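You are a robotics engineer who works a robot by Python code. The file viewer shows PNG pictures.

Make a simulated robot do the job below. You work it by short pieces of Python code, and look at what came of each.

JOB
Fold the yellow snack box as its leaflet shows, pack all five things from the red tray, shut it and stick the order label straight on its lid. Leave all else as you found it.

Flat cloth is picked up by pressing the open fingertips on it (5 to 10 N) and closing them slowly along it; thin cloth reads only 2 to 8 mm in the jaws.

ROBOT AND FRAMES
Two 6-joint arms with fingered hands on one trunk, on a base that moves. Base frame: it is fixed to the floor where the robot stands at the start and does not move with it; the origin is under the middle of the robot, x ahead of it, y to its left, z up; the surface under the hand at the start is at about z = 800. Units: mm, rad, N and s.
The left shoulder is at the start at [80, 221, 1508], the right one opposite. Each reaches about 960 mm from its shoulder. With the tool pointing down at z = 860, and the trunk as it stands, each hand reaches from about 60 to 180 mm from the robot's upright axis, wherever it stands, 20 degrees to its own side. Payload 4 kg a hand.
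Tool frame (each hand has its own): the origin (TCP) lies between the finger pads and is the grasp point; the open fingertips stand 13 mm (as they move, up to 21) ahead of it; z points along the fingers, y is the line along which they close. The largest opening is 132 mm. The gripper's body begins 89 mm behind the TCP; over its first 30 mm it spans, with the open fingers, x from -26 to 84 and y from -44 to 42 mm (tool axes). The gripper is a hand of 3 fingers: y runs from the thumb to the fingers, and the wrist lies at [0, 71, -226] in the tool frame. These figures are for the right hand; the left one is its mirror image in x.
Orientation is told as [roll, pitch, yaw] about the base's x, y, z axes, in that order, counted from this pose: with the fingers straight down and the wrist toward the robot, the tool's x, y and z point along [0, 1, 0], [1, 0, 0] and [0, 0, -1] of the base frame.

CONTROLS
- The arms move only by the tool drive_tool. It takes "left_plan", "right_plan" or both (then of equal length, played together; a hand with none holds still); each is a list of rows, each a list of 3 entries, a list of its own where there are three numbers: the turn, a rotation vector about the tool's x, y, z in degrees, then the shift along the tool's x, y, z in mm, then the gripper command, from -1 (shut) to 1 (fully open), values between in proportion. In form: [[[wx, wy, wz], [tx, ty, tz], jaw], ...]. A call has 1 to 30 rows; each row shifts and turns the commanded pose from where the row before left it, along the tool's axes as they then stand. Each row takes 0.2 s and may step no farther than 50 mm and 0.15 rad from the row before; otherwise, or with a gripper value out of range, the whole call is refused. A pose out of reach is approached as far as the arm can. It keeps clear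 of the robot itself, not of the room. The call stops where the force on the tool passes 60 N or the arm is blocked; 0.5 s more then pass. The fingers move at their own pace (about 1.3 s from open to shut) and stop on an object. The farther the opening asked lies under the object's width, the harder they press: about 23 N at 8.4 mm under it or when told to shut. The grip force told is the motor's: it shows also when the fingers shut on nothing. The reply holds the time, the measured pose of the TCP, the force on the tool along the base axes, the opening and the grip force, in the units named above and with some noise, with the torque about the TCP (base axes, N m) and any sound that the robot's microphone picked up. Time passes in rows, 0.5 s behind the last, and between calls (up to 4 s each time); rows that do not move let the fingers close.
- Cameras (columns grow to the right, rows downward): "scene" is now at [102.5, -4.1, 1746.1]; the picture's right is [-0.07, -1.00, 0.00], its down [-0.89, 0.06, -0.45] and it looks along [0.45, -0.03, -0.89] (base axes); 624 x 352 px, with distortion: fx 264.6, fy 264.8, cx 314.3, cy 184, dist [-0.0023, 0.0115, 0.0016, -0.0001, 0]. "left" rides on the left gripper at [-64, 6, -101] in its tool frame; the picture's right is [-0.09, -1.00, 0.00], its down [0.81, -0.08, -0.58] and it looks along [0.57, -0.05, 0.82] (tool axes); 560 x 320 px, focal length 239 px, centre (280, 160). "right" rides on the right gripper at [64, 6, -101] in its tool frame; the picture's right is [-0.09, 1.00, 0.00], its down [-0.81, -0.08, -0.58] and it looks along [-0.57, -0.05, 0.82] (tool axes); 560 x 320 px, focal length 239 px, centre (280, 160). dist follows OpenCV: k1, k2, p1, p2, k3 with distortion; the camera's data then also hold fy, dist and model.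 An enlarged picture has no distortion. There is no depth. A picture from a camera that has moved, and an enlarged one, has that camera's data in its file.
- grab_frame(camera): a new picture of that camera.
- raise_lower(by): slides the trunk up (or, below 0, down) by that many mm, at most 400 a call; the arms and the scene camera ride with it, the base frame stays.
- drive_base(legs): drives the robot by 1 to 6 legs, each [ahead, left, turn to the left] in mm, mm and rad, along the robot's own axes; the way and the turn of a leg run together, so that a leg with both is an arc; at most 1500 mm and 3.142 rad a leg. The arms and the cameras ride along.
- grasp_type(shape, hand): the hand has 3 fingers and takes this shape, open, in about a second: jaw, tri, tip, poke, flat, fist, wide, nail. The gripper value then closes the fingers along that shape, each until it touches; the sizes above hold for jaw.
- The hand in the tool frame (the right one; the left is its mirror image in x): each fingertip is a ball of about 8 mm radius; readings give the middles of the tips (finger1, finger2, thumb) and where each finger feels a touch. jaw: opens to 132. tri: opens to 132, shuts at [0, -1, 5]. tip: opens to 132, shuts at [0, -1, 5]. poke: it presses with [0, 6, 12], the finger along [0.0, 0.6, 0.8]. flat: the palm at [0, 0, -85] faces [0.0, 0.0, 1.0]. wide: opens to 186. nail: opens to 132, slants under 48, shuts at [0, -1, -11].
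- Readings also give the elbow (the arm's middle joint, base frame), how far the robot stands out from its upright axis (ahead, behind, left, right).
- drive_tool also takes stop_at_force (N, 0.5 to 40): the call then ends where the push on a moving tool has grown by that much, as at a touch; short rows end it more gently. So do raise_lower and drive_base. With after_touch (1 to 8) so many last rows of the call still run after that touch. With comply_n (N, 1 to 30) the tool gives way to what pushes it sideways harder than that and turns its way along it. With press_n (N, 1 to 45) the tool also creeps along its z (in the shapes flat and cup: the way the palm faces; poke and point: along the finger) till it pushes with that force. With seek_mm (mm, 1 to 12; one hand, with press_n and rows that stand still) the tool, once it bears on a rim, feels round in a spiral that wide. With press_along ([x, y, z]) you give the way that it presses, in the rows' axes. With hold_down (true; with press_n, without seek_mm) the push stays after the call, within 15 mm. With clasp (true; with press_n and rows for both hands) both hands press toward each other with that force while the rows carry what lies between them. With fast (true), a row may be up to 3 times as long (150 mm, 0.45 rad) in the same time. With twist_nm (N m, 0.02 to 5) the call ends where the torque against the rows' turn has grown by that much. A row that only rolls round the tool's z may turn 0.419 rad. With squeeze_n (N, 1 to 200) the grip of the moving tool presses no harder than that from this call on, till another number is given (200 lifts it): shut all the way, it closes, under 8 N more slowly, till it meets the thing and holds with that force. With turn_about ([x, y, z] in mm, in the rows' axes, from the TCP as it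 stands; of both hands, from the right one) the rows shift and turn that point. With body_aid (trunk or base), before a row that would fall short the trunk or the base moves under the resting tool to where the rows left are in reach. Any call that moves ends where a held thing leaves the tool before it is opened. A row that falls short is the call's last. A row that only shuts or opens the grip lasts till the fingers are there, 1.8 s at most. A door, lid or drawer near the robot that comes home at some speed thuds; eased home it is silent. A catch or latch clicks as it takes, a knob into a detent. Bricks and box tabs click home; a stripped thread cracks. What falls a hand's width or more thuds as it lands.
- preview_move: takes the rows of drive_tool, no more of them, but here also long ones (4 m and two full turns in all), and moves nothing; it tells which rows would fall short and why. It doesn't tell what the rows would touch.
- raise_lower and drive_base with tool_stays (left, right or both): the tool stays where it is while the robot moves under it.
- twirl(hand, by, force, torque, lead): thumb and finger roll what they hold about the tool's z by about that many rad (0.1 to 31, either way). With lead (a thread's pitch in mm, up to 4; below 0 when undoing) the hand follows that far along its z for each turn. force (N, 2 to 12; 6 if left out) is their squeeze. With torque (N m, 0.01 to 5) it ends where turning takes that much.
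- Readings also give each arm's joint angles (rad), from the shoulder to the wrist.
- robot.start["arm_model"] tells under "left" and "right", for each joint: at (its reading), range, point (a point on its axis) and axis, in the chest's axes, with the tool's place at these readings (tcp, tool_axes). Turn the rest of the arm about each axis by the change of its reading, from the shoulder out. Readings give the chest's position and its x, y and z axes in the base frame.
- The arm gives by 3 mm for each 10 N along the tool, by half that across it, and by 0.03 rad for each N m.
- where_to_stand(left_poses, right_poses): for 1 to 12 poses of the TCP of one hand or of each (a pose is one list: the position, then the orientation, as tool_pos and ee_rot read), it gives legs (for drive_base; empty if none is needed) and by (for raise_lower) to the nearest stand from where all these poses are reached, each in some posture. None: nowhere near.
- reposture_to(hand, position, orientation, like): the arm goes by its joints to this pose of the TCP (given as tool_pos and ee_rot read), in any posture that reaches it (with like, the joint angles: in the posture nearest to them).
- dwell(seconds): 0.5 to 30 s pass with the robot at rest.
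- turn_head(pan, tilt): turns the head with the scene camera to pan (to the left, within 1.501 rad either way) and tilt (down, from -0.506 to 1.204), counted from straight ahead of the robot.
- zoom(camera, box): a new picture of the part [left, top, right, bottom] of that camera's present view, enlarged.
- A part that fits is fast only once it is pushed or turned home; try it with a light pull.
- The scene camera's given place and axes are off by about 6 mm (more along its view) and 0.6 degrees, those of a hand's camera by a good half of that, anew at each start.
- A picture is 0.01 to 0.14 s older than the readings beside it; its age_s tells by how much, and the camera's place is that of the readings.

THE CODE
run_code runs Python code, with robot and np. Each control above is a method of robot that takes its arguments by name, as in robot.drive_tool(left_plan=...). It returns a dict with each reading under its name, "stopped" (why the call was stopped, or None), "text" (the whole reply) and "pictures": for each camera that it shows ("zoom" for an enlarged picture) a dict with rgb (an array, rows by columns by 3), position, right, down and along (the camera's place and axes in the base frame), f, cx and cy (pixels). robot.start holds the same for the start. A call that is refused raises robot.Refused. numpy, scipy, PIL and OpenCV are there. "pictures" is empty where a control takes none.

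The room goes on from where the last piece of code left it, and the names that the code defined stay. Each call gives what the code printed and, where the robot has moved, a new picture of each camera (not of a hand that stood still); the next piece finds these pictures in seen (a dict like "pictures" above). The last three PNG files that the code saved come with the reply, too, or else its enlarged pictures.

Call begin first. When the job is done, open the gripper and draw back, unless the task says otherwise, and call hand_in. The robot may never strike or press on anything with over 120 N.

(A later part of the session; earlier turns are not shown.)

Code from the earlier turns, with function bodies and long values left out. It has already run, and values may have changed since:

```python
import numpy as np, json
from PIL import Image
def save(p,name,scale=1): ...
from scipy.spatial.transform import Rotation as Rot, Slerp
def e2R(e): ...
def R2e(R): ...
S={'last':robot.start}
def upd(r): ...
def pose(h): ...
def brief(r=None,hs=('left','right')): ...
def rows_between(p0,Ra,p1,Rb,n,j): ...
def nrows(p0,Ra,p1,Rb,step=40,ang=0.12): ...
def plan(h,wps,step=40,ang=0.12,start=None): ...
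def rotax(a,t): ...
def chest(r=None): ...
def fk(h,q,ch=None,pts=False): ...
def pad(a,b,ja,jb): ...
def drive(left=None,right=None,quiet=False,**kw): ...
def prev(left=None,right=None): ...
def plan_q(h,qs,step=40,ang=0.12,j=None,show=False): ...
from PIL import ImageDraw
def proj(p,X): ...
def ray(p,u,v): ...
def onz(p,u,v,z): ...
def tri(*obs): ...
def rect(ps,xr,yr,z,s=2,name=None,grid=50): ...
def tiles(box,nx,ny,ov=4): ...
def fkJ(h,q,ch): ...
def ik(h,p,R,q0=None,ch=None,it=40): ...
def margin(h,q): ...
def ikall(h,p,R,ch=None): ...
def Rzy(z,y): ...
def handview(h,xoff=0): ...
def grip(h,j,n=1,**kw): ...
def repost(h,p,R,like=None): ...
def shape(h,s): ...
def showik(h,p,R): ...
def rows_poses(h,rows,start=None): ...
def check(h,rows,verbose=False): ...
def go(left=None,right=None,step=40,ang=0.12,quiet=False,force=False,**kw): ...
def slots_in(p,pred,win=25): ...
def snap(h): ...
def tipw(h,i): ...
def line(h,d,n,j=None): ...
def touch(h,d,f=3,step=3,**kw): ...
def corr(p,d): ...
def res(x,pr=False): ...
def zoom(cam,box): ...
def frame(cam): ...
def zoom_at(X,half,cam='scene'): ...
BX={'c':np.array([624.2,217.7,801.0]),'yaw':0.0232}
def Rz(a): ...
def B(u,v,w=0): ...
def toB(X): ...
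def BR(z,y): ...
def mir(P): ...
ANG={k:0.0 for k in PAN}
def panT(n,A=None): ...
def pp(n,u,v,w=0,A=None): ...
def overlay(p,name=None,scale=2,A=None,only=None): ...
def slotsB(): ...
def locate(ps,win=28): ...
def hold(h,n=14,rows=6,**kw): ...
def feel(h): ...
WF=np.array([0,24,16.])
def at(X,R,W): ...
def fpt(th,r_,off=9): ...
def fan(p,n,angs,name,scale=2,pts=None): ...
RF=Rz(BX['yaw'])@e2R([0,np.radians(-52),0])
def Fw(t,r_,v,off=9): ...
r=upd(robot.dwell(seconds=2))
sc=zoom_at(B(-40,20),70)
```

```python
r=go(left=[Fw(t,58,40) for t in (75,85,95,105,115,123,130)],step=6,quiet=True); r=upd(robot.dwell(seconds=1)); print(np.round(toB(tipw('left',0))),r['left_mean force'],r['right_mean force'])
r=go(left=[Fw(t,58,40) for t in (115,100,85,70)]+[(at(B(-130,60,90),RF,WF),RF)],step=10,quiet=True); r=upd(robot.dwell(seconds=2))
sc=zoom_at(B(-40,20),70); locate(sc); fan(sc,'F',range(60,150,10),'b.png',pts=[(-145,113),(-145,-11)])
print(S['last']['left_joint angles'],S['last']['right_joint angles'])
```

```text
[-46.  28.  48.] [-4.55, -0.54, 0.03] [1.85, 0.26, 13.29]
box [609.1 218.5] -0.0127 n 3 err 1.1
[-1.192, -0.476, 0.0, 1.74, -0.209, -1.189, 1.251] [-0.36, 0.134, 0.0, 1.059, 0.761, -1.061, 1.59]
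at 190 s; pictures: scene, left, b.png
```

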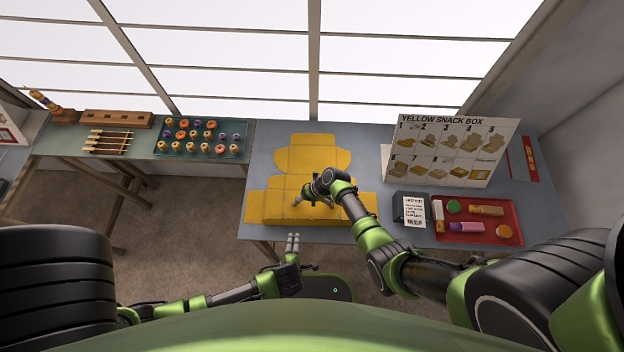

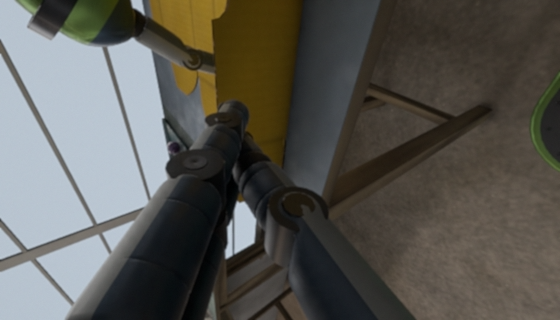

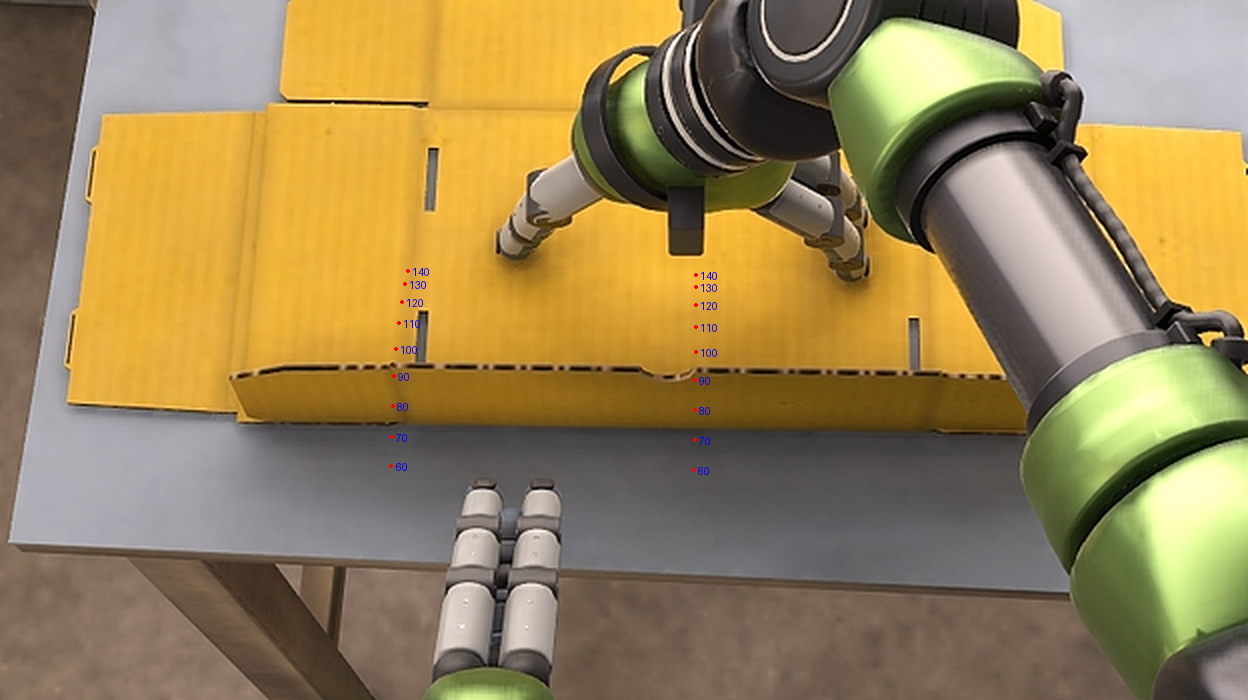

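```python
BX['c'][:2]=[607.9,218.5]; ANG['F']=93
def chz(dz,dx=0,dy=0):
    c,R=chest(); return (c+[dx,dy,dz],R)
def Rtilt(dirxy,tau,back='up'):
    d=np.array([dirxy[0],dirxy[1],0.]); d/=np.linalg.norm(d); t=np.radians(tau)
    z=d*np.sin(t)+np.array([0,0,-np.cos(t)]); y=d*np.cos(t)+np.array([0,0,np.sin(t)])
    return BR(z,y if back=='up' else -y)
def feas(h,p,R,ch=None):
    s=[q for q in ikall(h,p,R,ch) if q[5]<0]
    return '%4.2f/%4.2f'%(margin(h,s[0]),s[0][5]) if s else '    -     '
RH2=BR([np.sin(np.radians(30)),0,-np.cos(np.radians(30))],[0,1,0])
for dx in (0,50):
  for dz in (0,-100,-200,-300):
    ch=chz(dz,dx); out=[feas('right',B(10,0,12),RH2,ch)]
    for dirn in ((0,-1),(0.52,-0.85)):
        R=Rtilt(dirn,45,'up'); out.append(feas('left',at(B(205,170,10),R,[0,-41,4]),R,ch))
        R=Rtilt(dirn,58,'down'); out.append(feas('left',at(B(205,170,10),R,WF),R,ch))
    R=BR([-0.3,-0.75,-0.6],[1,0,0.0]); out.append(feas('left',at(B(85,70,60),R,WF),R,ch))
    R=BR([-0.3,-0.75,-0.6],[-1,0,0.0]); out.append(feas('left',at(B(85,70,60),R,WF),R,ch))
    print(dx,dz,out)
```

```text
0 0 ['0.55/-1.46', '    -     ', '    -     ', '    -     ', '    -     ', '    -     ', '    -     ']
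0 -100 ['0.30/-1.71', '0.60/-1.28', '    -     ', '0.64/-1.37', '    -     ', '    -     ', '0.10/-1.12']
0 -200 ['0.10/-1.91', '0.36/-1.65', '    -     ', '0.33/-1.68', '0.63/-1.38', '    -     ', '    -     ']
0 -300 ['    -     ', '0.09/-1.92', '0.12/-1.89', '0.06/-1.95', '0.68/-1.32', '    -     ', '0.11/-1.48']
50 0 ['0.46/-1.54', '    -     ', '    -     ', '0.65/-1.06', '    -     ', '    -     ', '0.45/-0.96']
50 -100 ['0.22/-1.79', '0.58/-1.43', '    -     ', '0.56/-1.45', '0.52/-1.49', '    -     ', '0.05/-1.15']
50 -200 ['0.02/-1.99', '0.27/-1.74', '0.09/-1.92', '0.26/-1.75', '0.61/-1.40', '    -     ', '    -     ']
50 -300 ['    -     ', '0.00/-2.01', '0.11/-1.90', '    -     ', '0.65/-1.35', '    -     ', '0.14/-1.52']
at 190 s; pictures: none, as the robot has not moved
```

```python
go(left=[(at(B(-130,200,140),RF,WF),RF)],quiet=True)
r=drive(right=line('right',[0,0,16],3),quiet=True)
Rp=Rz(np.radians(4.0))@BR([0,0,-1],[0,-1,0])
tt=[toB(B(0,0,0)+Rp@np.array(t)) for t in S['last']['right_fingertips']]; print(np.round(tt,1))
if abs(tt[1][0]-tt[2][0])>8: Rp=Rz(np.radians(-4.0))@BR([0,0,-1],[0,-1,0]); print(np.round([toB(B(0,0,0)+Rp@np.array(t)) for t in S['last']['right_fingertips']],1))
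go(right=[(B(-40,0,21),Rp)],step=15)
go(right=[(B(-102,0,21),Rp)],step=5)
go(right=[(B(-60,0,24),Rp)],step=15)
BX['c'][0]-=44
sc=zoom_at(B(0,0),70); overlay(sc,'a.png')
```

```text
[[ 16.6 -72.6  -5. ]
 [ -7.4 -73.3  -3.9]
 [ -4.7  75.   -4.3]]
t 194.2 stopped None
  right [566.2, 218.1, 821.5] [0.007, -0.001, -1.514] F [1.0, -0.7, -0.2] w 131.0 gf 0.0
t 197.4 stopped None
  right [507.3, 219.6, 820.8] [-0.004, 0.0, -1.511] F [0.1, -0.6, 0.1] w 131.0 gf 0.1
t 198.5 stopped None
  right [546.6, 220.5, 826.8] [-0.005, 0.0, -1.513] F [-0.1, -0.1, 1.0] w 131.0 gf 0.0
at 198 s; pictures: scene, right, left, a.png
```

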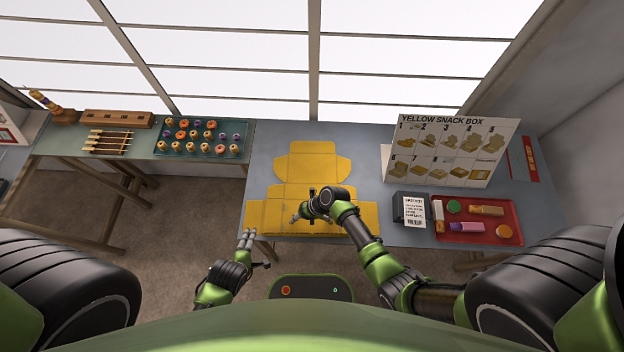

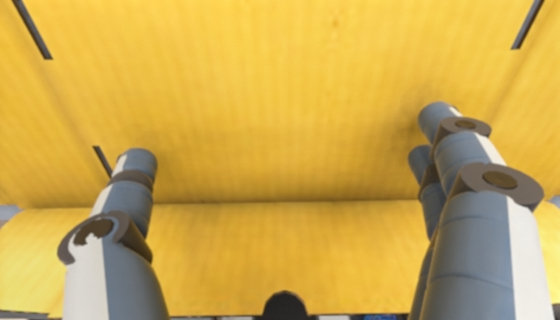

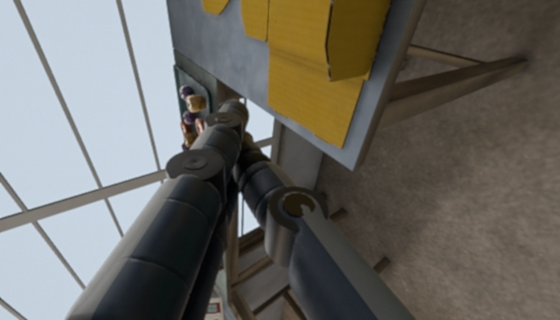

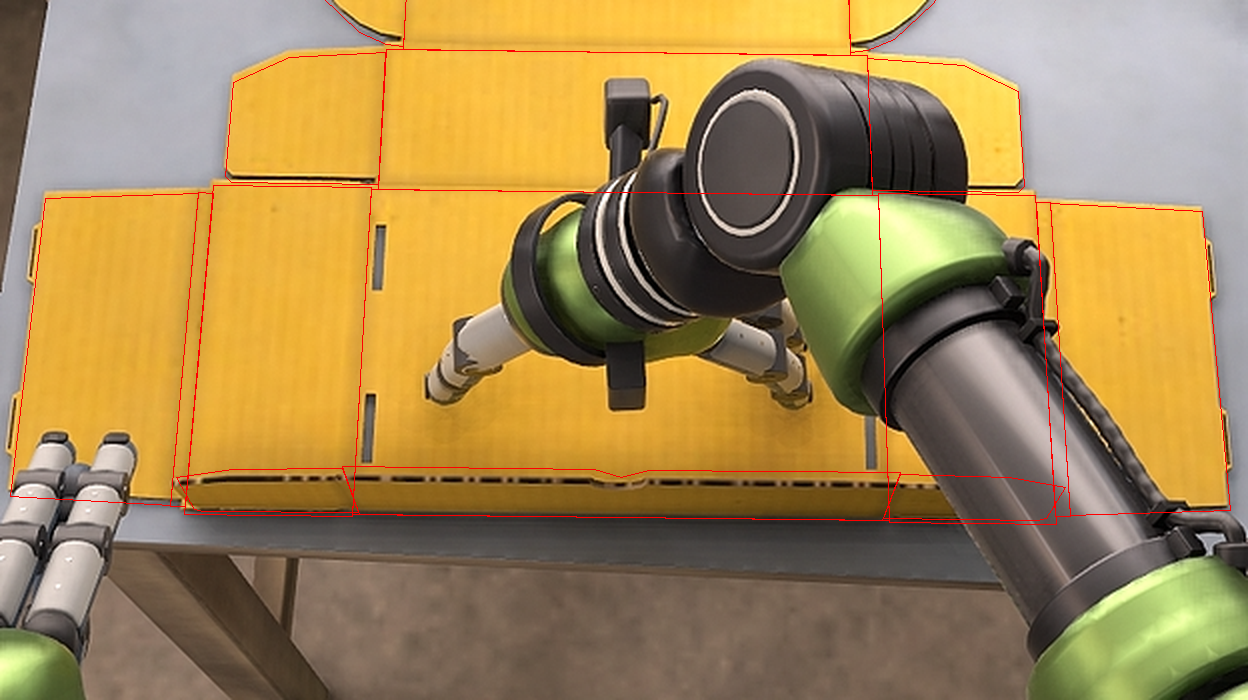

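```python
locate(sc); ANG['F']=89
RH2=BR([np.sin(np.radians(30)),0,-np.cos(np.radians(30))],[0,1,0])
tt=np.array([RH2@np.array(t) for t in S['last']['right_fingertips']]); print(np.round(tt,1))
a=(tt[:2,2].min()-tt[2,2])/149; RH2=Rot.from_rotvec([-a,0,0]).as_matrix()@RH2
tt=np.array([RH2@np.array(t) for t in S['last']['right_fingertips']]); print(np.round(tt,1))
go(left=[([500,560,980],[0,-0.7,-0.3])],quiet=True)
go(right=[(B(-10,0,130),None),(B(-10,0,140),[0,-0.5,0]),(B(0,0,130),RH2)])
r=upd(robot.raise_lower(by=-70)); brief(r)
go(right=[(B(25,0,30),RH2)],step=15)
r=touch('right',[0,0,-25],3,2)
r=drive(right=line('right',[0,0,0],8),press_n=18,hold_down=True,press_along=(pose('right')[1].T@[0,0,-1]).tolist()); print(feel('right'),r['right_fingertips'])
```

```text
box [565.3 218.9] -0.016 n 2 err 0.3
[[ -6.3  73.7 -10.1]
 [ 13.9  72.4   2.9]
 [  0.5 -75.1  -4. ]]
[[ -6.3  74.1  -7.1]
 [ 13.9  72.2   5.8]
 [  0.5 -74.9  -7. ]]
Traceback (most recent call last):
  File "code35", line 7, in <module>
    go(left=[([500,560,980],[0,-0.7,-0.3])],quiet=True)
    ~~^^^^^^^^^^^^^^^^^^^^^^^^^^^^^^^^^^^^^^^^^^^^^^^^^
  File "code17", line 21, in go
    jaw.update(j0); raise RuntimeError('path bad %s %s'%(h,c))
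                    ^^^^^^^^^^^^^^^^^^^^^^^^^^^^^^^^^^^^^^^^^^
RuntimeError: path bad left {'err': 0.0, 'margin': 0.37, 'sing': 1.17, 'jump': 0.66, 'q': [0.72, -0.45, 0.0, 2.09, -0.0, -1.64, -1.02]}
at 198 s; pictures: none, as the robot has not moved
```

```python
go(left=[([600,430,980],[0,-0.7,-0.3]),([680,500,1000],[0,-0.6,-0.9])],quiet=True)
go(right=[(B(-10,0,130),None),(B(-10,0,140),[0,-0.5,0]),(B(0,0,130),RH2)])
r=upd(robot.raise_lower(by=-70)); brief(r)
go(right=[(B(25,0,30),RH2)],step=15)
r=touch('right',[0,0,-25],3,2)
def holdv(h,n,rows=8):
    return drive(**{h:line(h,[0,0,0],rows)},press_n=n,hold_down=True,press_along=(pose(h)[1].T@[0,0,-1]).tolist())
r=holdv('right',18); print(feel('right'),r['right_fingertips'])
```

```text
t 207.6 stopped None
  right [566.6, 219.5, 930.4] [-0.525, -0.044, 1.552] F [-0.9, -0.1, 0.4] w 131.0 gf 0.1
t 209.1 stopped None
  left [679.4, 501.0, 930.5] [-0.005, -0.599, -0.897] F [0.2, 0.1, 0.4] w 0.0 gf 0.0
  right [567.7, 219.4, 861.0] [-0.525, -0.044, 1.552] F [-1.2, 0.3, -0.5] w 131.0 gf 0.2
t 210.6 stopped None
  right [589.0, 217.6, 828.6] [-0.525, -0.044, 1.552] F [0.2, -0.4, -1.0] w 131.0 gf 0.1
t 212.8 stopped stopped in row 9 (right hand): the force on the tool changed by as much as was asked; the commanded pose now lies on the row's line, as far along as the tool got
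  right [588.5, 216.4, 818.4] [-0.526, -0.042, 1.552] F [-1.0, -0.6, 0.6] w 131.6 gf 0.0
t 214.7 stopped None
  right [587.4, 217.3, 816.8] [-0.528, -0.039, 1.55] F [-0.4, -3.6, 19.4] w 131.6 gf 0.0
['right_touch: [[16.2, 80.6, 10.9], -, [5.3, -83.8, 10.2]]'] [[11.8, 74.5, 4.6], [-12.5, 72.6, 3.9], [0.3, -76.4, 3.6]]
at 215 s; pictures: scene, right, left
```

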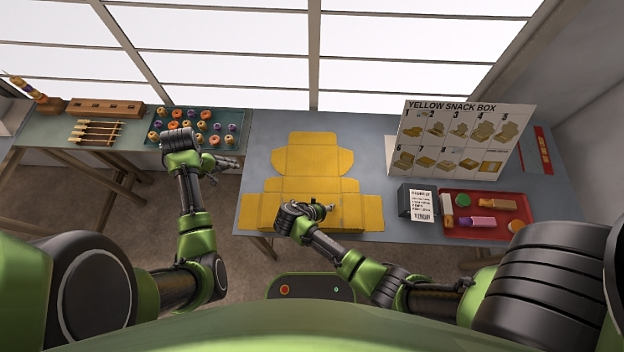

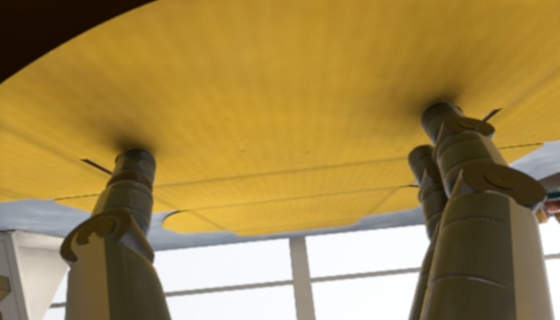

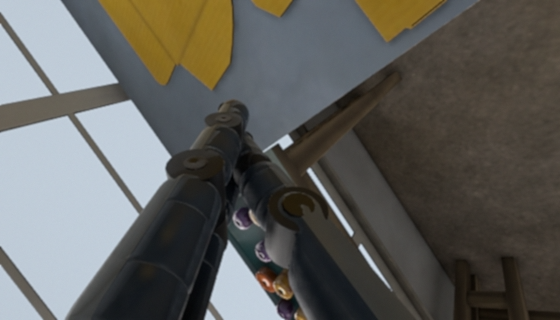

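```python
sc=zoom_at(B(-20,0,30),60); overlay(sc,'a.png',only=['F','eFL','eFR','base'])
zz=zoom_at(B(-75,0,60),90,'left'); save(zz,'b.png',2)
```

```text
at 215 s; pictures: a.png, b.png
```

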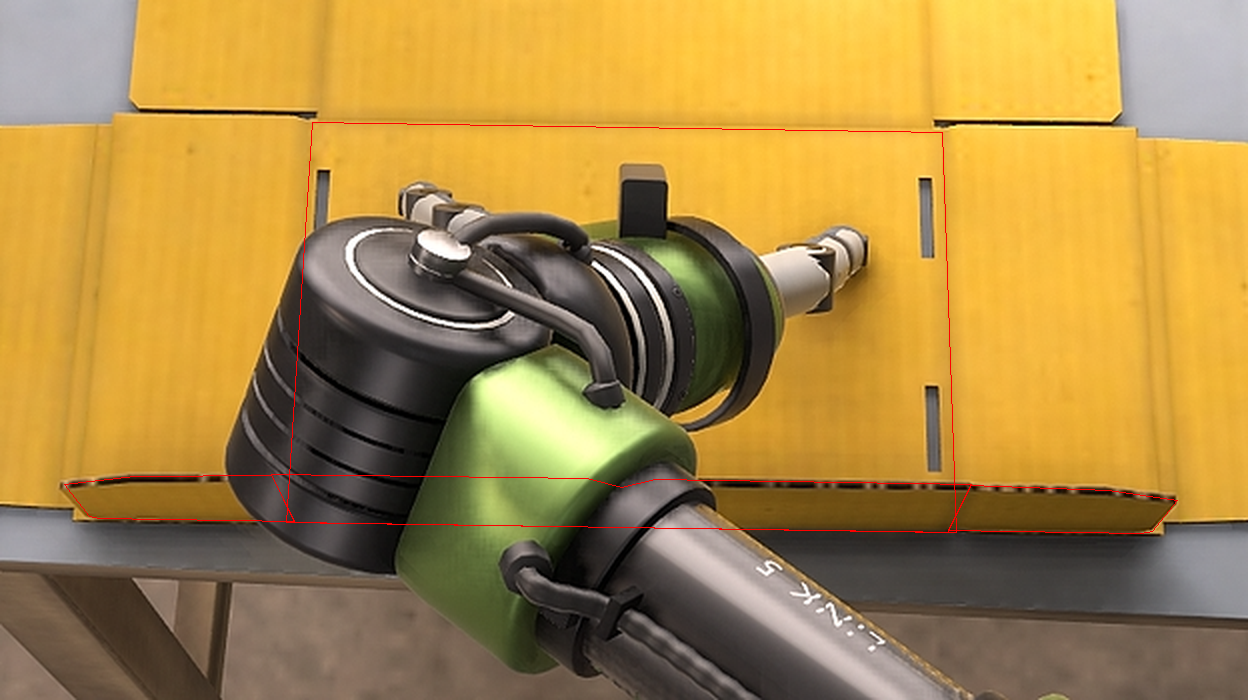

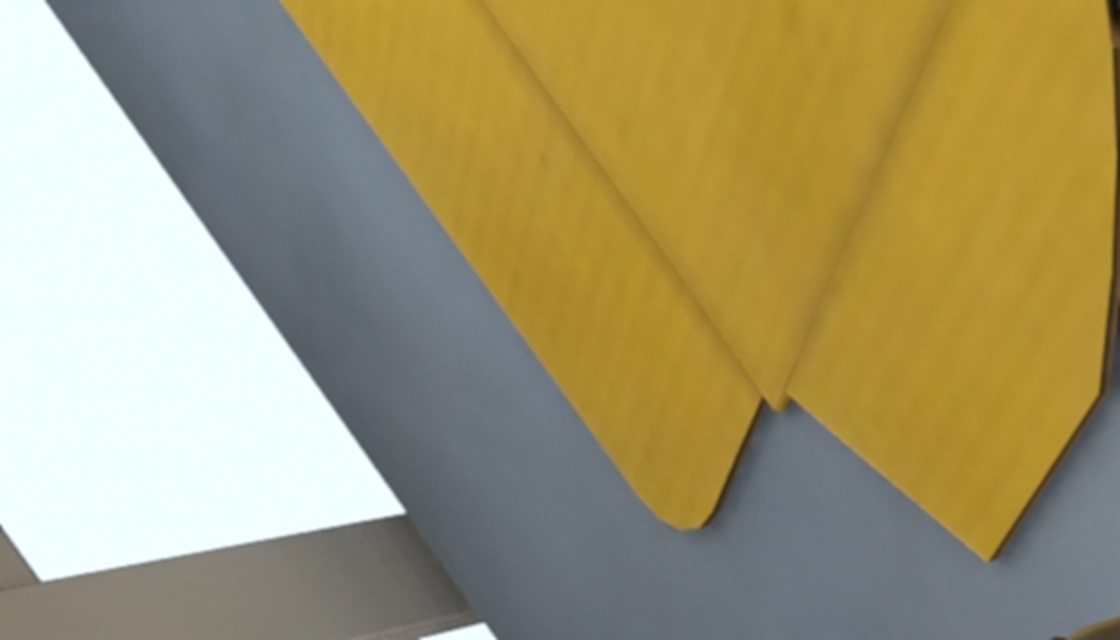

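```python
def level3(R,h):
    tips=S['last'][h+'_fingertips']; tt=np.array([R@np.array(t) for t in tips]); i=np.argmin(tt[:2,2]); d=tt[i]-tt[2]
    ax=np.cross(d,[0,0,1]); ax/=np.linalg.norm(ax); a=np.arcsin(d[2]/np.linalg.norm(d))
    return Rot.from_rotvec(-a*ax).as_matrix()@R
def lift(h,dz=15): return drive(**{h:line(h,[0,0,dz],max(2,int(dz/10)))},quiet=True)
def sethold(h,u,v,R,n=18,w=28):
    R=level3(R,h); go(**{h:[(B(u,v,w),R)]},step=15,quiet=True)
    r=touch(h,[0,0,-25],3,2,quiet=True); r=holdv(h,n); print(feel(h)); return r
lift('right',25)
r=sethold('right',15,0,BR([np.sin(np.radians(15)),0,-np.cos(np.radians(15))],[0,1,0]))
r=shape('left','jaw'); r=grip('left',-0.5); print(r['left_fingertips'])
WT=np.array(r['left_fingertips'][2])
RS=Rtilt((0,-1),36,'up')
go(left=[(at(B(232,200,60),RS,WT),RS),(at(B(232,190,22),RS,WT),RS)],step=25)
r=touch('left',[0,0,-20],2.5,1.5); print(toB(tipw('left',2)),feel('left'))
zz=zoom_at(tipw('left',2),110,'left'); save(zz,'b.png',2)
sc=zoom_at(B(200,170,0),45); overlay(sc,'a.png')
```

```text
t 221.1 stopped None
  right [581.6, 219.3, 815.8] [-0.261, -0.027, 1.561] F [-1.4, -2.4, 20.1] w 131.6 gf 0.0
['right_touch: [[15.9, 80.0, 11.1], -, [3.7, -80.4, 10.4]]']
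[[-12.9, 23.6, 4.7], [11.5, 24.8, 4.4], [-0.1, -25.4, 4.1]]
t 227.1 stopped None
  left [798.6, 387.9, 841.9] [0.003, -0.629, -1.585] F [0.0, 0.0, -0.2] w 32.9 gf 0.1
t 230.1 stopped stopped in row 13 (left hand): the force on the tool changed by as much as was asked; the commanded pose now lies on the row's line, as far along as the tool got
  left [800.4, 388.0, 827.1] [0.004, -0.629, -1.585] F [0.0, -1.2, 0.9] w 32.0 gf 0.1
[232.22631477 190.97028886   7.84063098] ['left_touch: [-, -, [-2.3, -27.5, 14.2]]']
at 230 s; pictures: scene, right, left, b.png, a.png
```

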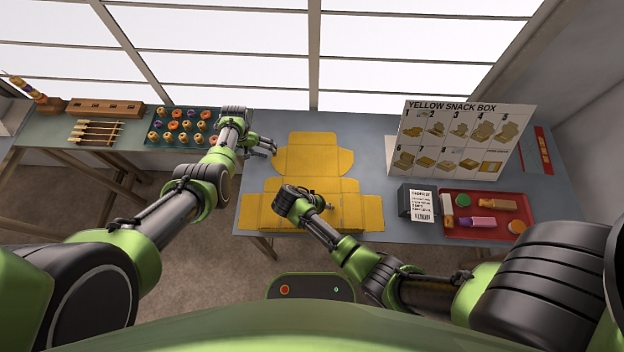

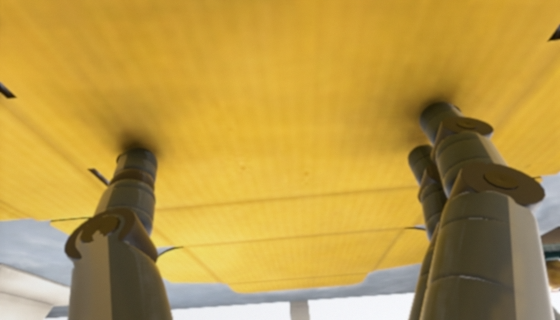

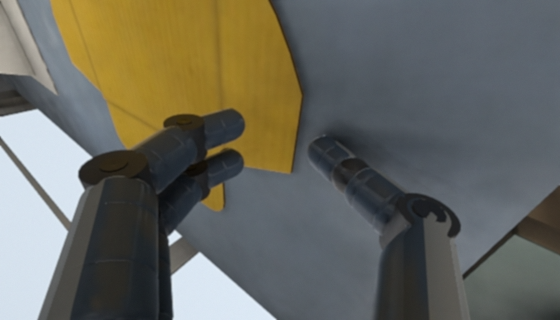

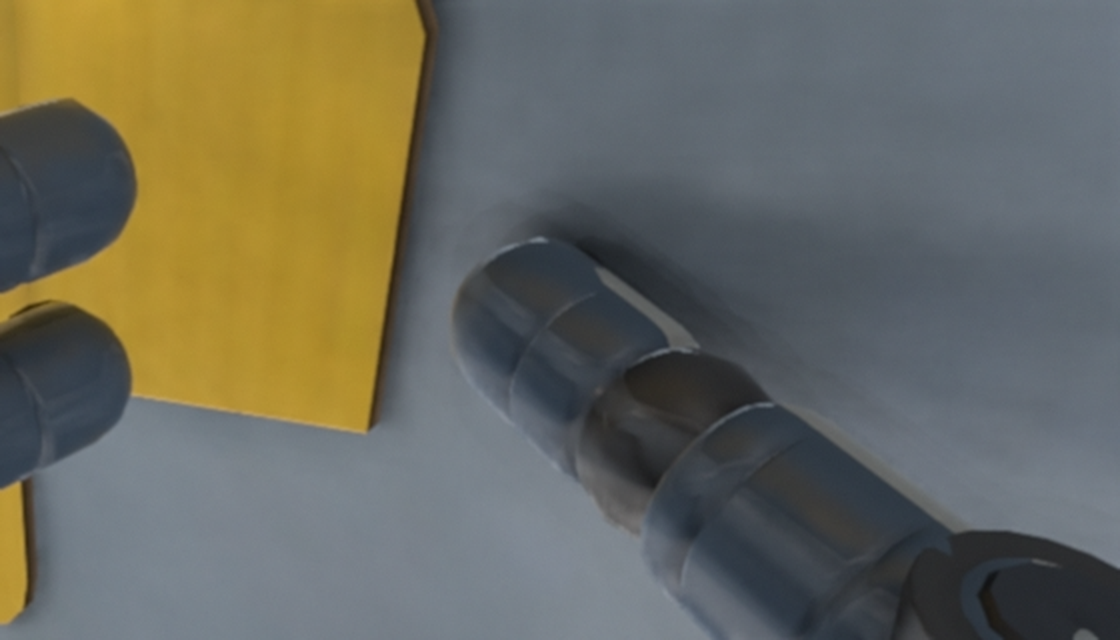

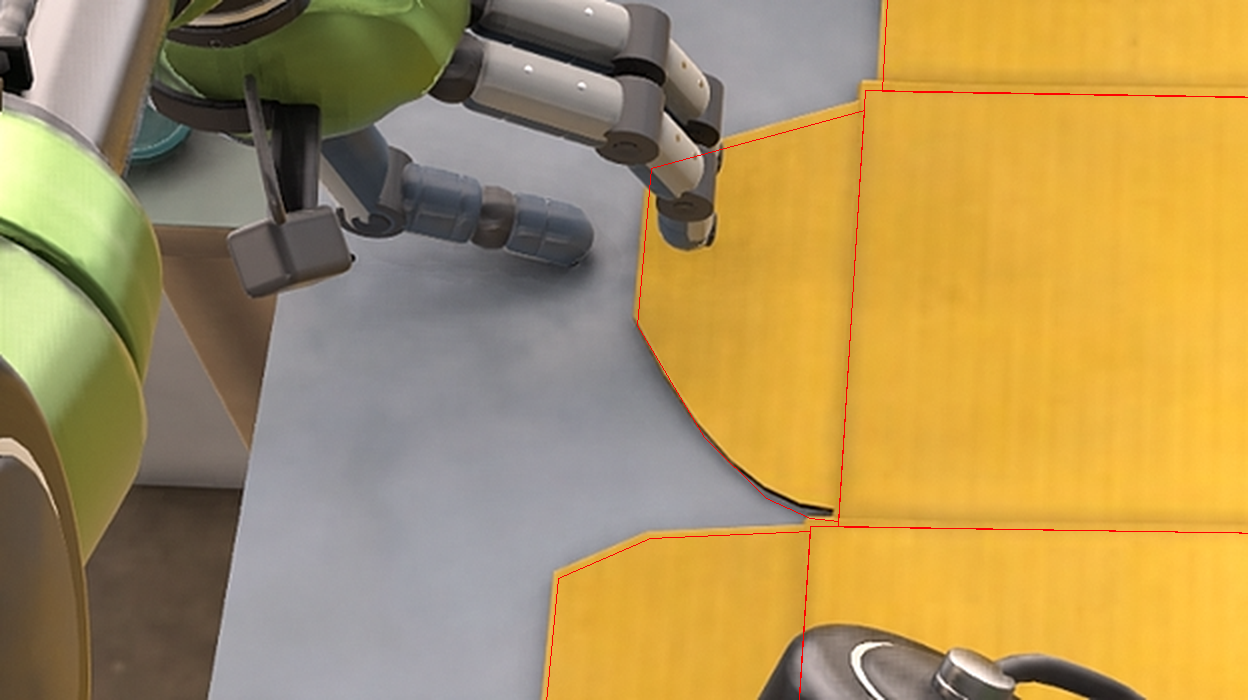

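```python
def down(h): return (pose(h)[1].T@[0,0,-1]).tolist()
def dB(u,v,w): return Rz(BX['yaw'])@np.array([u,v,w],float)
for d in (14,4,3):
    r=drive(left=line('left',dB(0,-d,0),max(2,d//2))+line('left',[0,0,0],3),press_n=2,press_along=down('left'),quiet=True)
    print(np.round(toB(tipw('left',2)),1),r['left_mean force'],feel('left'))
zz=zoom_at(tipw('left',2),60,'left'); save(zz,'b.png',2)
```

```text
[232.6 177.3   9.1] [-0.16, 1.09, 1.6] ['left_touch: [-, -, [-1.5, -27.9, 14.7]]']
[232.4 173.1   8.9] [0.75, 2.06, 1.9] ['left_touch: [-, -, [-1.1, -27.5, 12.3]]']
[233.  173.6  10.2] [0.21, 4.64, 2.17] ['left_touch: [-, -, [0.9, -27.6, 13.1]]']
at 235 s; pictures: scene, left, b.png
```

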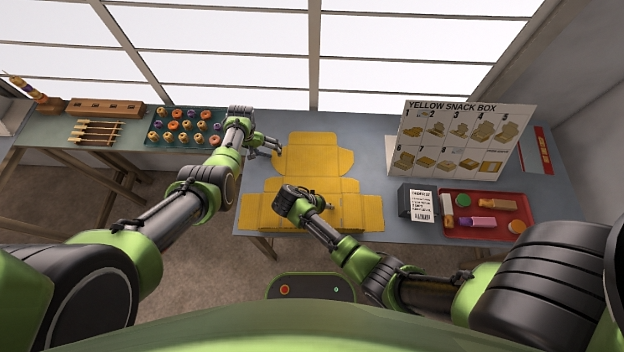

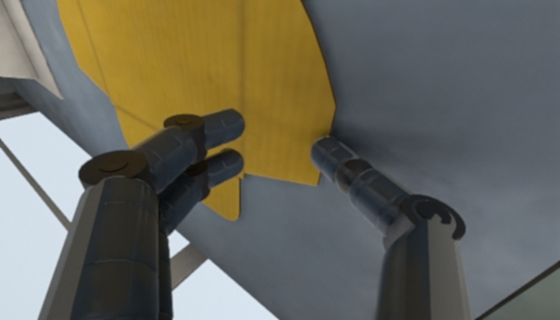

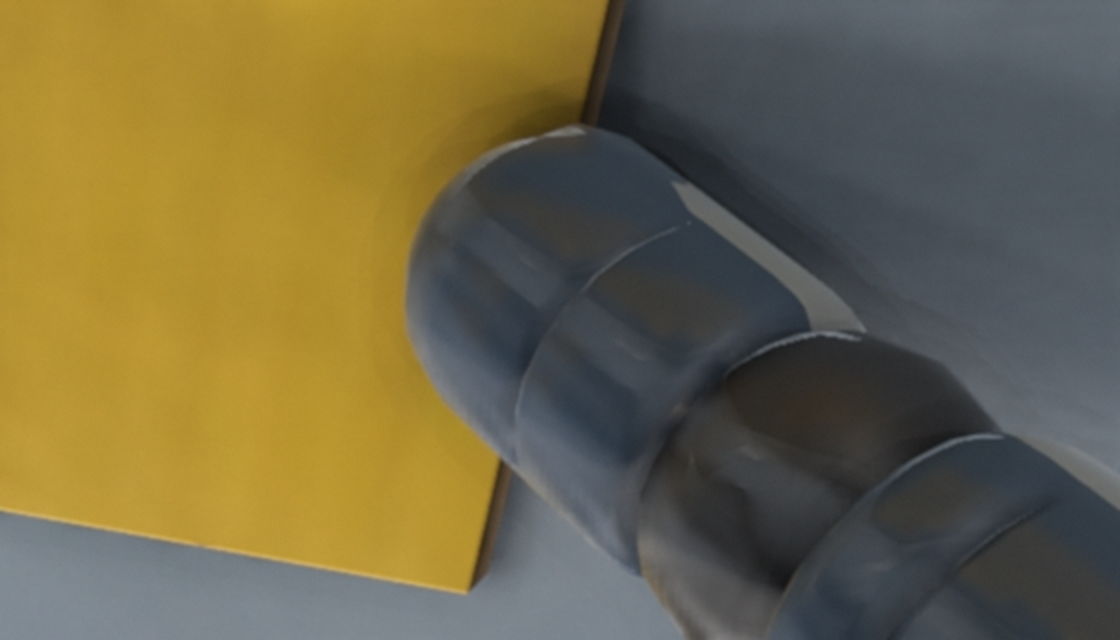

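```python
r=drive(left=line('left',dB(0,-0.7,7),4)+line('left',dB(-0.5,-1.5,8),4)+line('left',[0,0,0],3),quiet=True)
print(np.round(toB(tipw('left',2)),1),r['left_mean force'],feel('left'))
zz=zoom_at(tipw('left',2),110,'left'); save(zz,'b.png',2)
sc=zoom_at(B(200,120,0),55); overlay(sc,'a.png')
```

```text
[232.  169.8  23.4] [2.27, 5.6, -0.07] ['left_touch: [-, -, [-3.1, -27.9, 14.4]]']
at 237 s; pictures: scene, left, b.png, a.png
```

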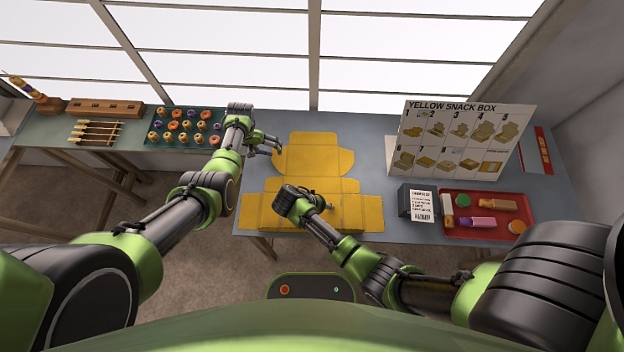

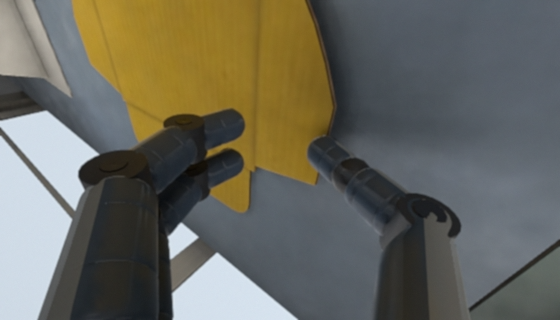

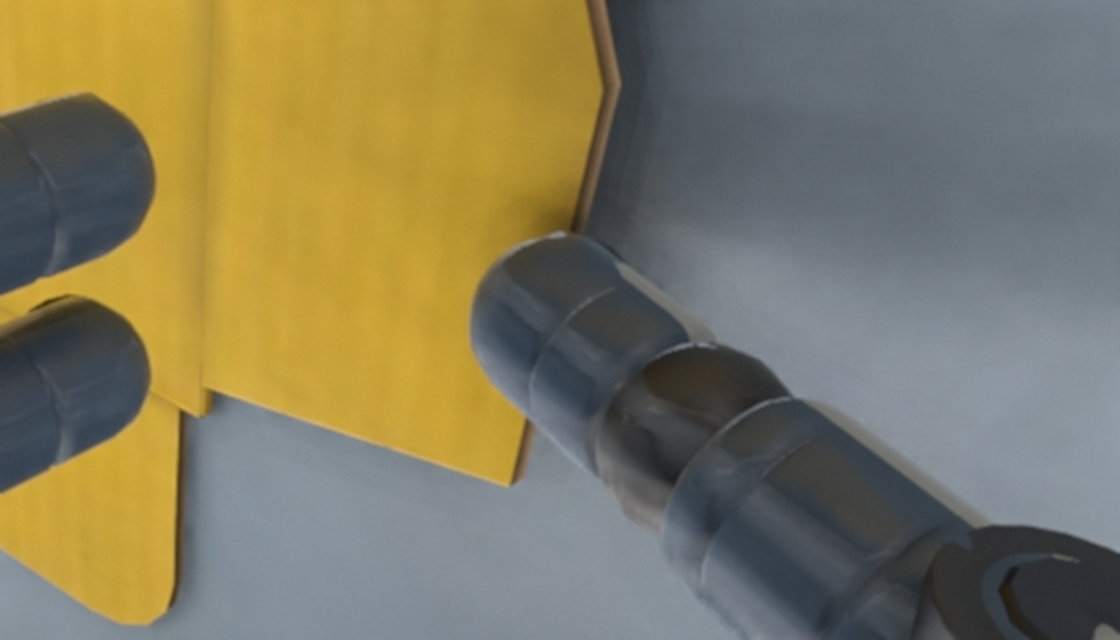

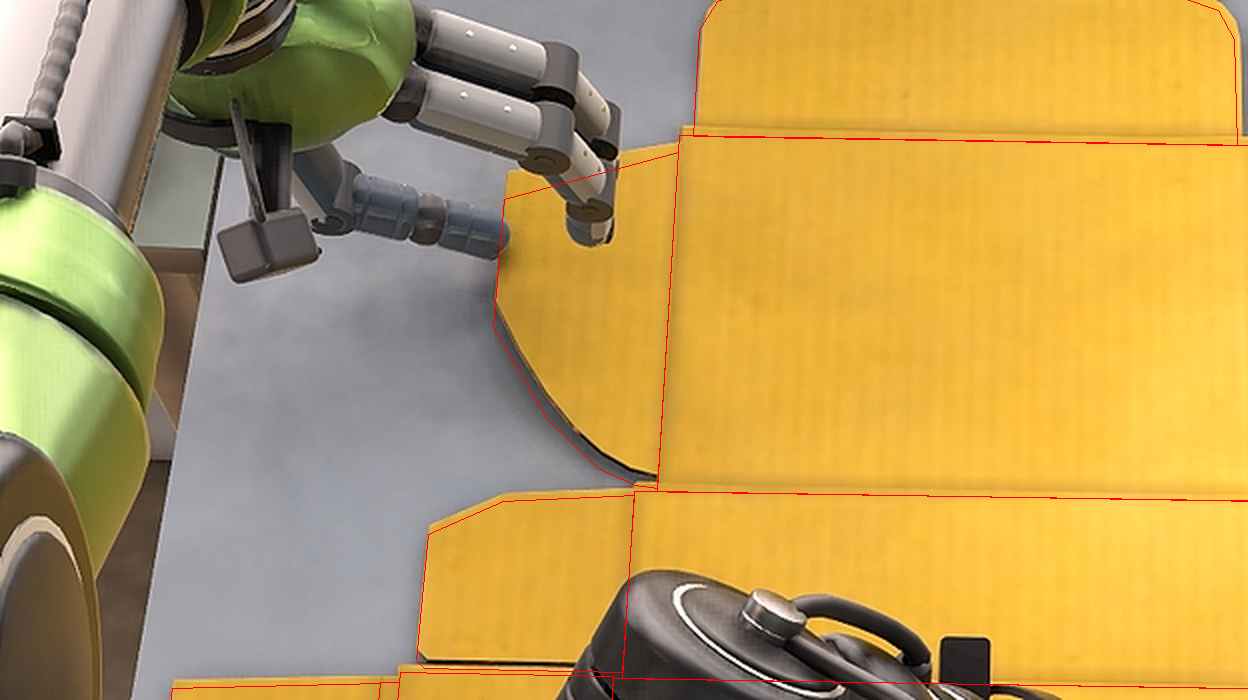

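```python
def hookpt(phi,rad=60.5): 
    t=np.radians(phi); return 106+rad*np.cos(t)+5, 0.5+rad*np.sin(t)+8.5
for phis in ((20,27),(34,41),(48,55),(62,69)):
    w=[(at(B(232,*hookpt(f)),RS,WT),RS) for f in phis]
    r=go(left=w,step=3,quiet=True); r=upd(robot.dwell(seconds=0.5)); print(phis[-1],np.round(toB(tipw('left',2)),1),r['left_mean force'],feel('left'))
    if np.linalg.norm(r['left_mean force'])>9 or np.linalg.norm(r['left_mean force'])<0.6: break
zz=zoom_at(tipw('left',2),130,'left'); save(zz,'b.png',2)
sc=zoom_at(B(200,120,0),55); overlay(sc,'a.png')
```

```text
27 [232.2 163.6  35.6] [0.24, -0.2, -0.27] []
at 239 s; pictures: scene, left, b.png, a.png
```

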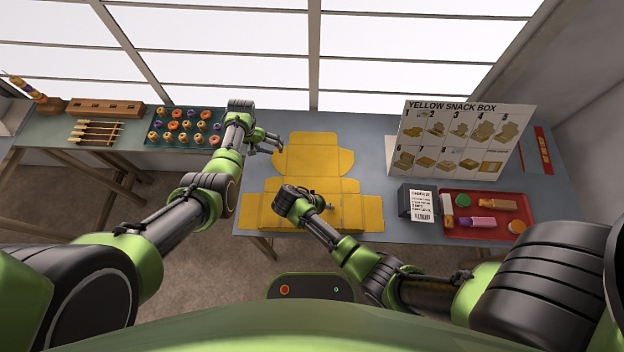

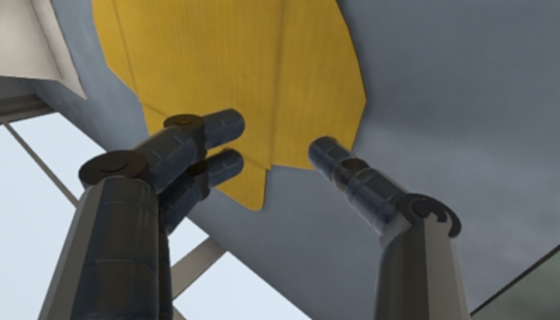

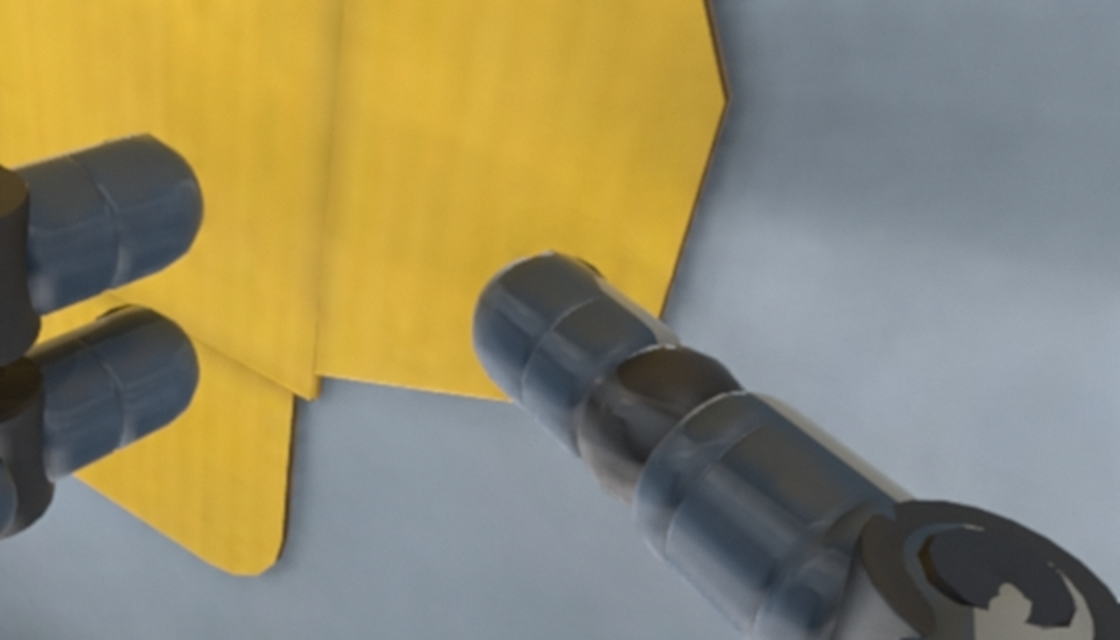

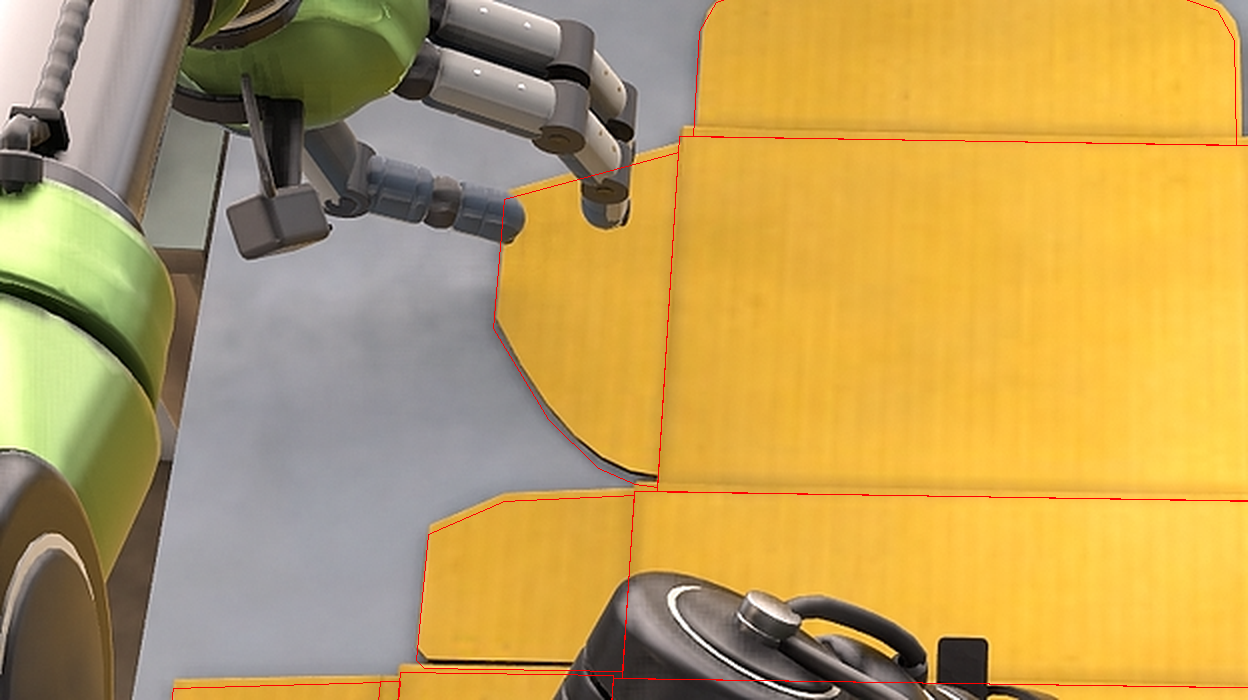

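```python
RS=Rtilt((0,-1),46,'up')
go(left=[(at(B(232,190,36),RS,WT),RS),(at(B(232,186,18),RS,WT),RS)],step=10,quiet=True)
r=touch('left',[0,0,-16],2.5,1.5,quiet=True); print(toB(tipw('left',2)),feel('left'))
zz=zoom_at(B(232,168,0),70,'left'); save(zz,'a.png',2)
for d in (9,3,3,3):
    r=drive(left=line('left',dB(0,-d,0),max(2,d//2))+line('left',[0,0,0],3),press_n=2,press_along=down('left'),quiet=True)
    print(np.round(toB(tipw('left',2)),1),r['left_mean force'],feel('left'))
    if r['left_mean force'][1]>3.5: break
zz=zoom_at(tipw('left',2),70,'left'); save(zz,'b.png',2)
```

```text
[231.65294681 185.80451042   7.92741523] ['left_touch: [-, -, [0.1, -31.4, 10.0]]']
[229.8 175.6   6.1] [-0.14, 1.16, 3.03] ['left_touch: [-, -, [-0.4, -29.6, 11.5]]']
[232.5 174.    9.1] [-0.09, 0.31, 1.77] ['left_touch: [-, -, [-1.0, -32.3, 10.0]]']
[232.1 172.5  10.4] [-0.89, 3.15, 2.93] ['left_touch: [-, -, [0.2, -27.2, 13.0]]']
[232.6 170.4   8.7] [0.83, 6.65, 2.87] ['left_touch: [-, -, [0.2, -27.5, 13.4]]']
at 250 s; pictures: scene, left, a.png, b.png
```

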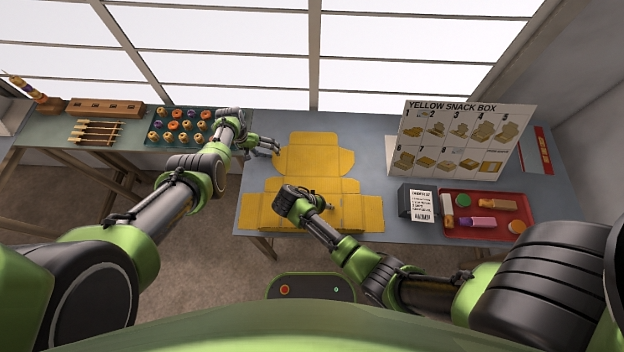

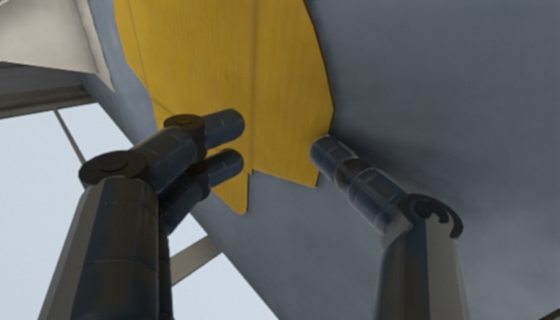

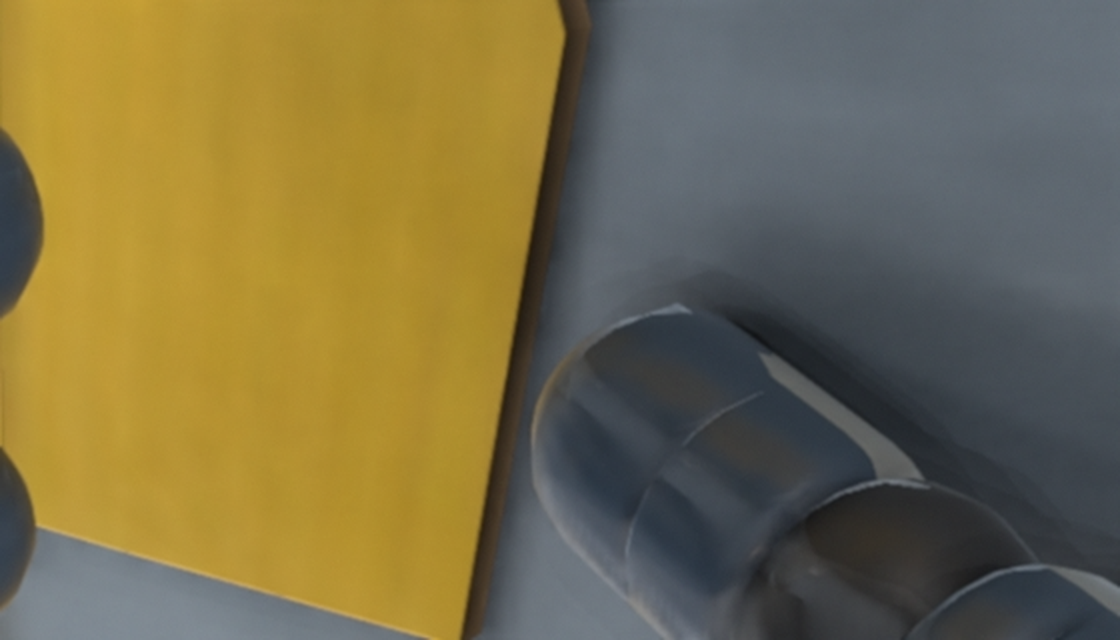

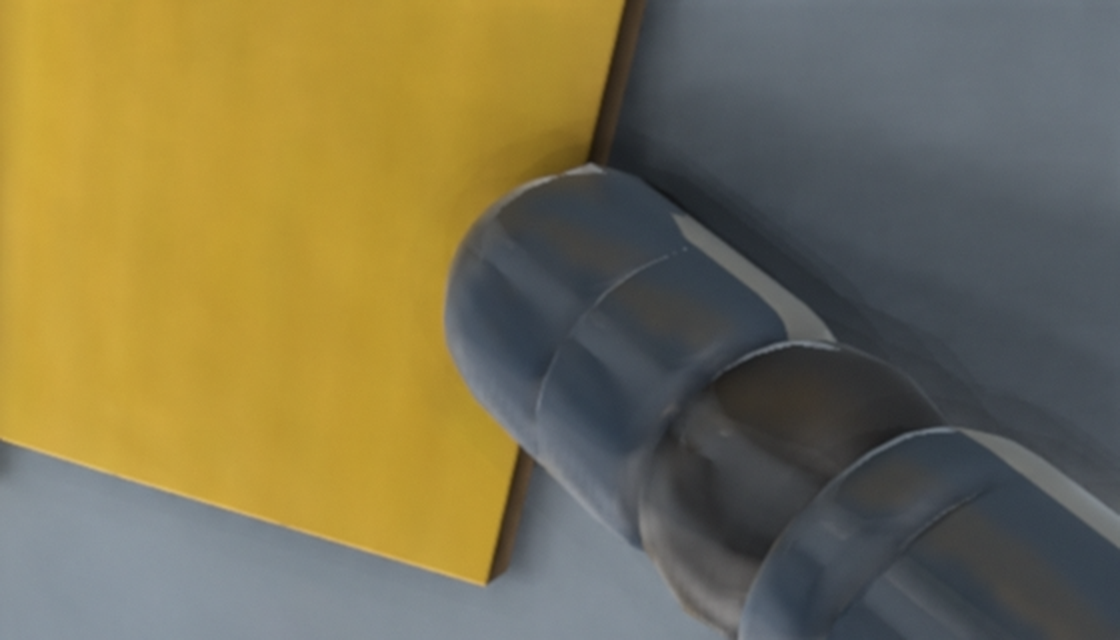

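```python
def mean_force(h): return np.array(S['last'].get(h+'_mean force',S['last'][h+'_force']))
def hook_arc(h,out,rad,phi0,phi1,dphi=5,N=5.0,k=0.35):
    # out: unit vector (base) from hinge to edge when flat
    out=np.array(out,float); up=np.array([0,0,1.]); phi=phi0
    while phi<phi1-1e-6:
        a,b=np.radians(phi),np.radians(phi+dphi); ra=out*np.cos(a)+up*np.sin(a); rb=out*np.cos(b)+up*np.sin(b)
        F=mean_force(h); Nr=F@(ra if phi>0 else out); c=np.clip(k*(N-Nr),-1.5,1.5)
        r=drive(**{h:line(h,rad*(rb-ra)-c*rb,2)+line(h,[0,0,0],3)},quiet=True); phi+=dphi
        F=mean_force(h); print(phi,np.round(toB(tipw(h,2)),1),np.round(F,1),'N',round(F@rb,1),feel(h))
        if F@rb<0.8: print('lost'); return False
    return True
ok=hook_arc('left',dB(0,1,0),62,0,55,N=5.5)
zz=zoom_at(tipw('left',2),130,'left'); save(zz,'b.png',2)
sc=zoom_at(B(200,120,0),55); overlay(sc,'a.png')
```

```text
5 [230.9 170.9  14.8] [ 2.   5.2 -0.6] N 5.2 ['left_touch: [-, -, [-2.0, -28.1, 14.1]]']
10 [229.4 170.3  18.4] [ 0.8  5.1 -0.4] N 5.0 ['left_touch: [-, -, [-3.0, -28.4, 14.5]]']
15 [231.1 167.5  25.7] [ 0.7  4.6 -0.2] N 4.4 ['left_touch: [-, -, [-3.4, -27.3, 13.5]]']
20 [230.8 166.6  31. ] [0.5 4.8 0.2] N 4.6 ['left_touch: [-, -, [-3.4, -26.6, 14.0]]']
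25 [231.2 162.1  37. ] [-0.1  0.3  0.2] N 0.4 []
lost
at 256 s; pictures: scene, left, b.png, a.png
```

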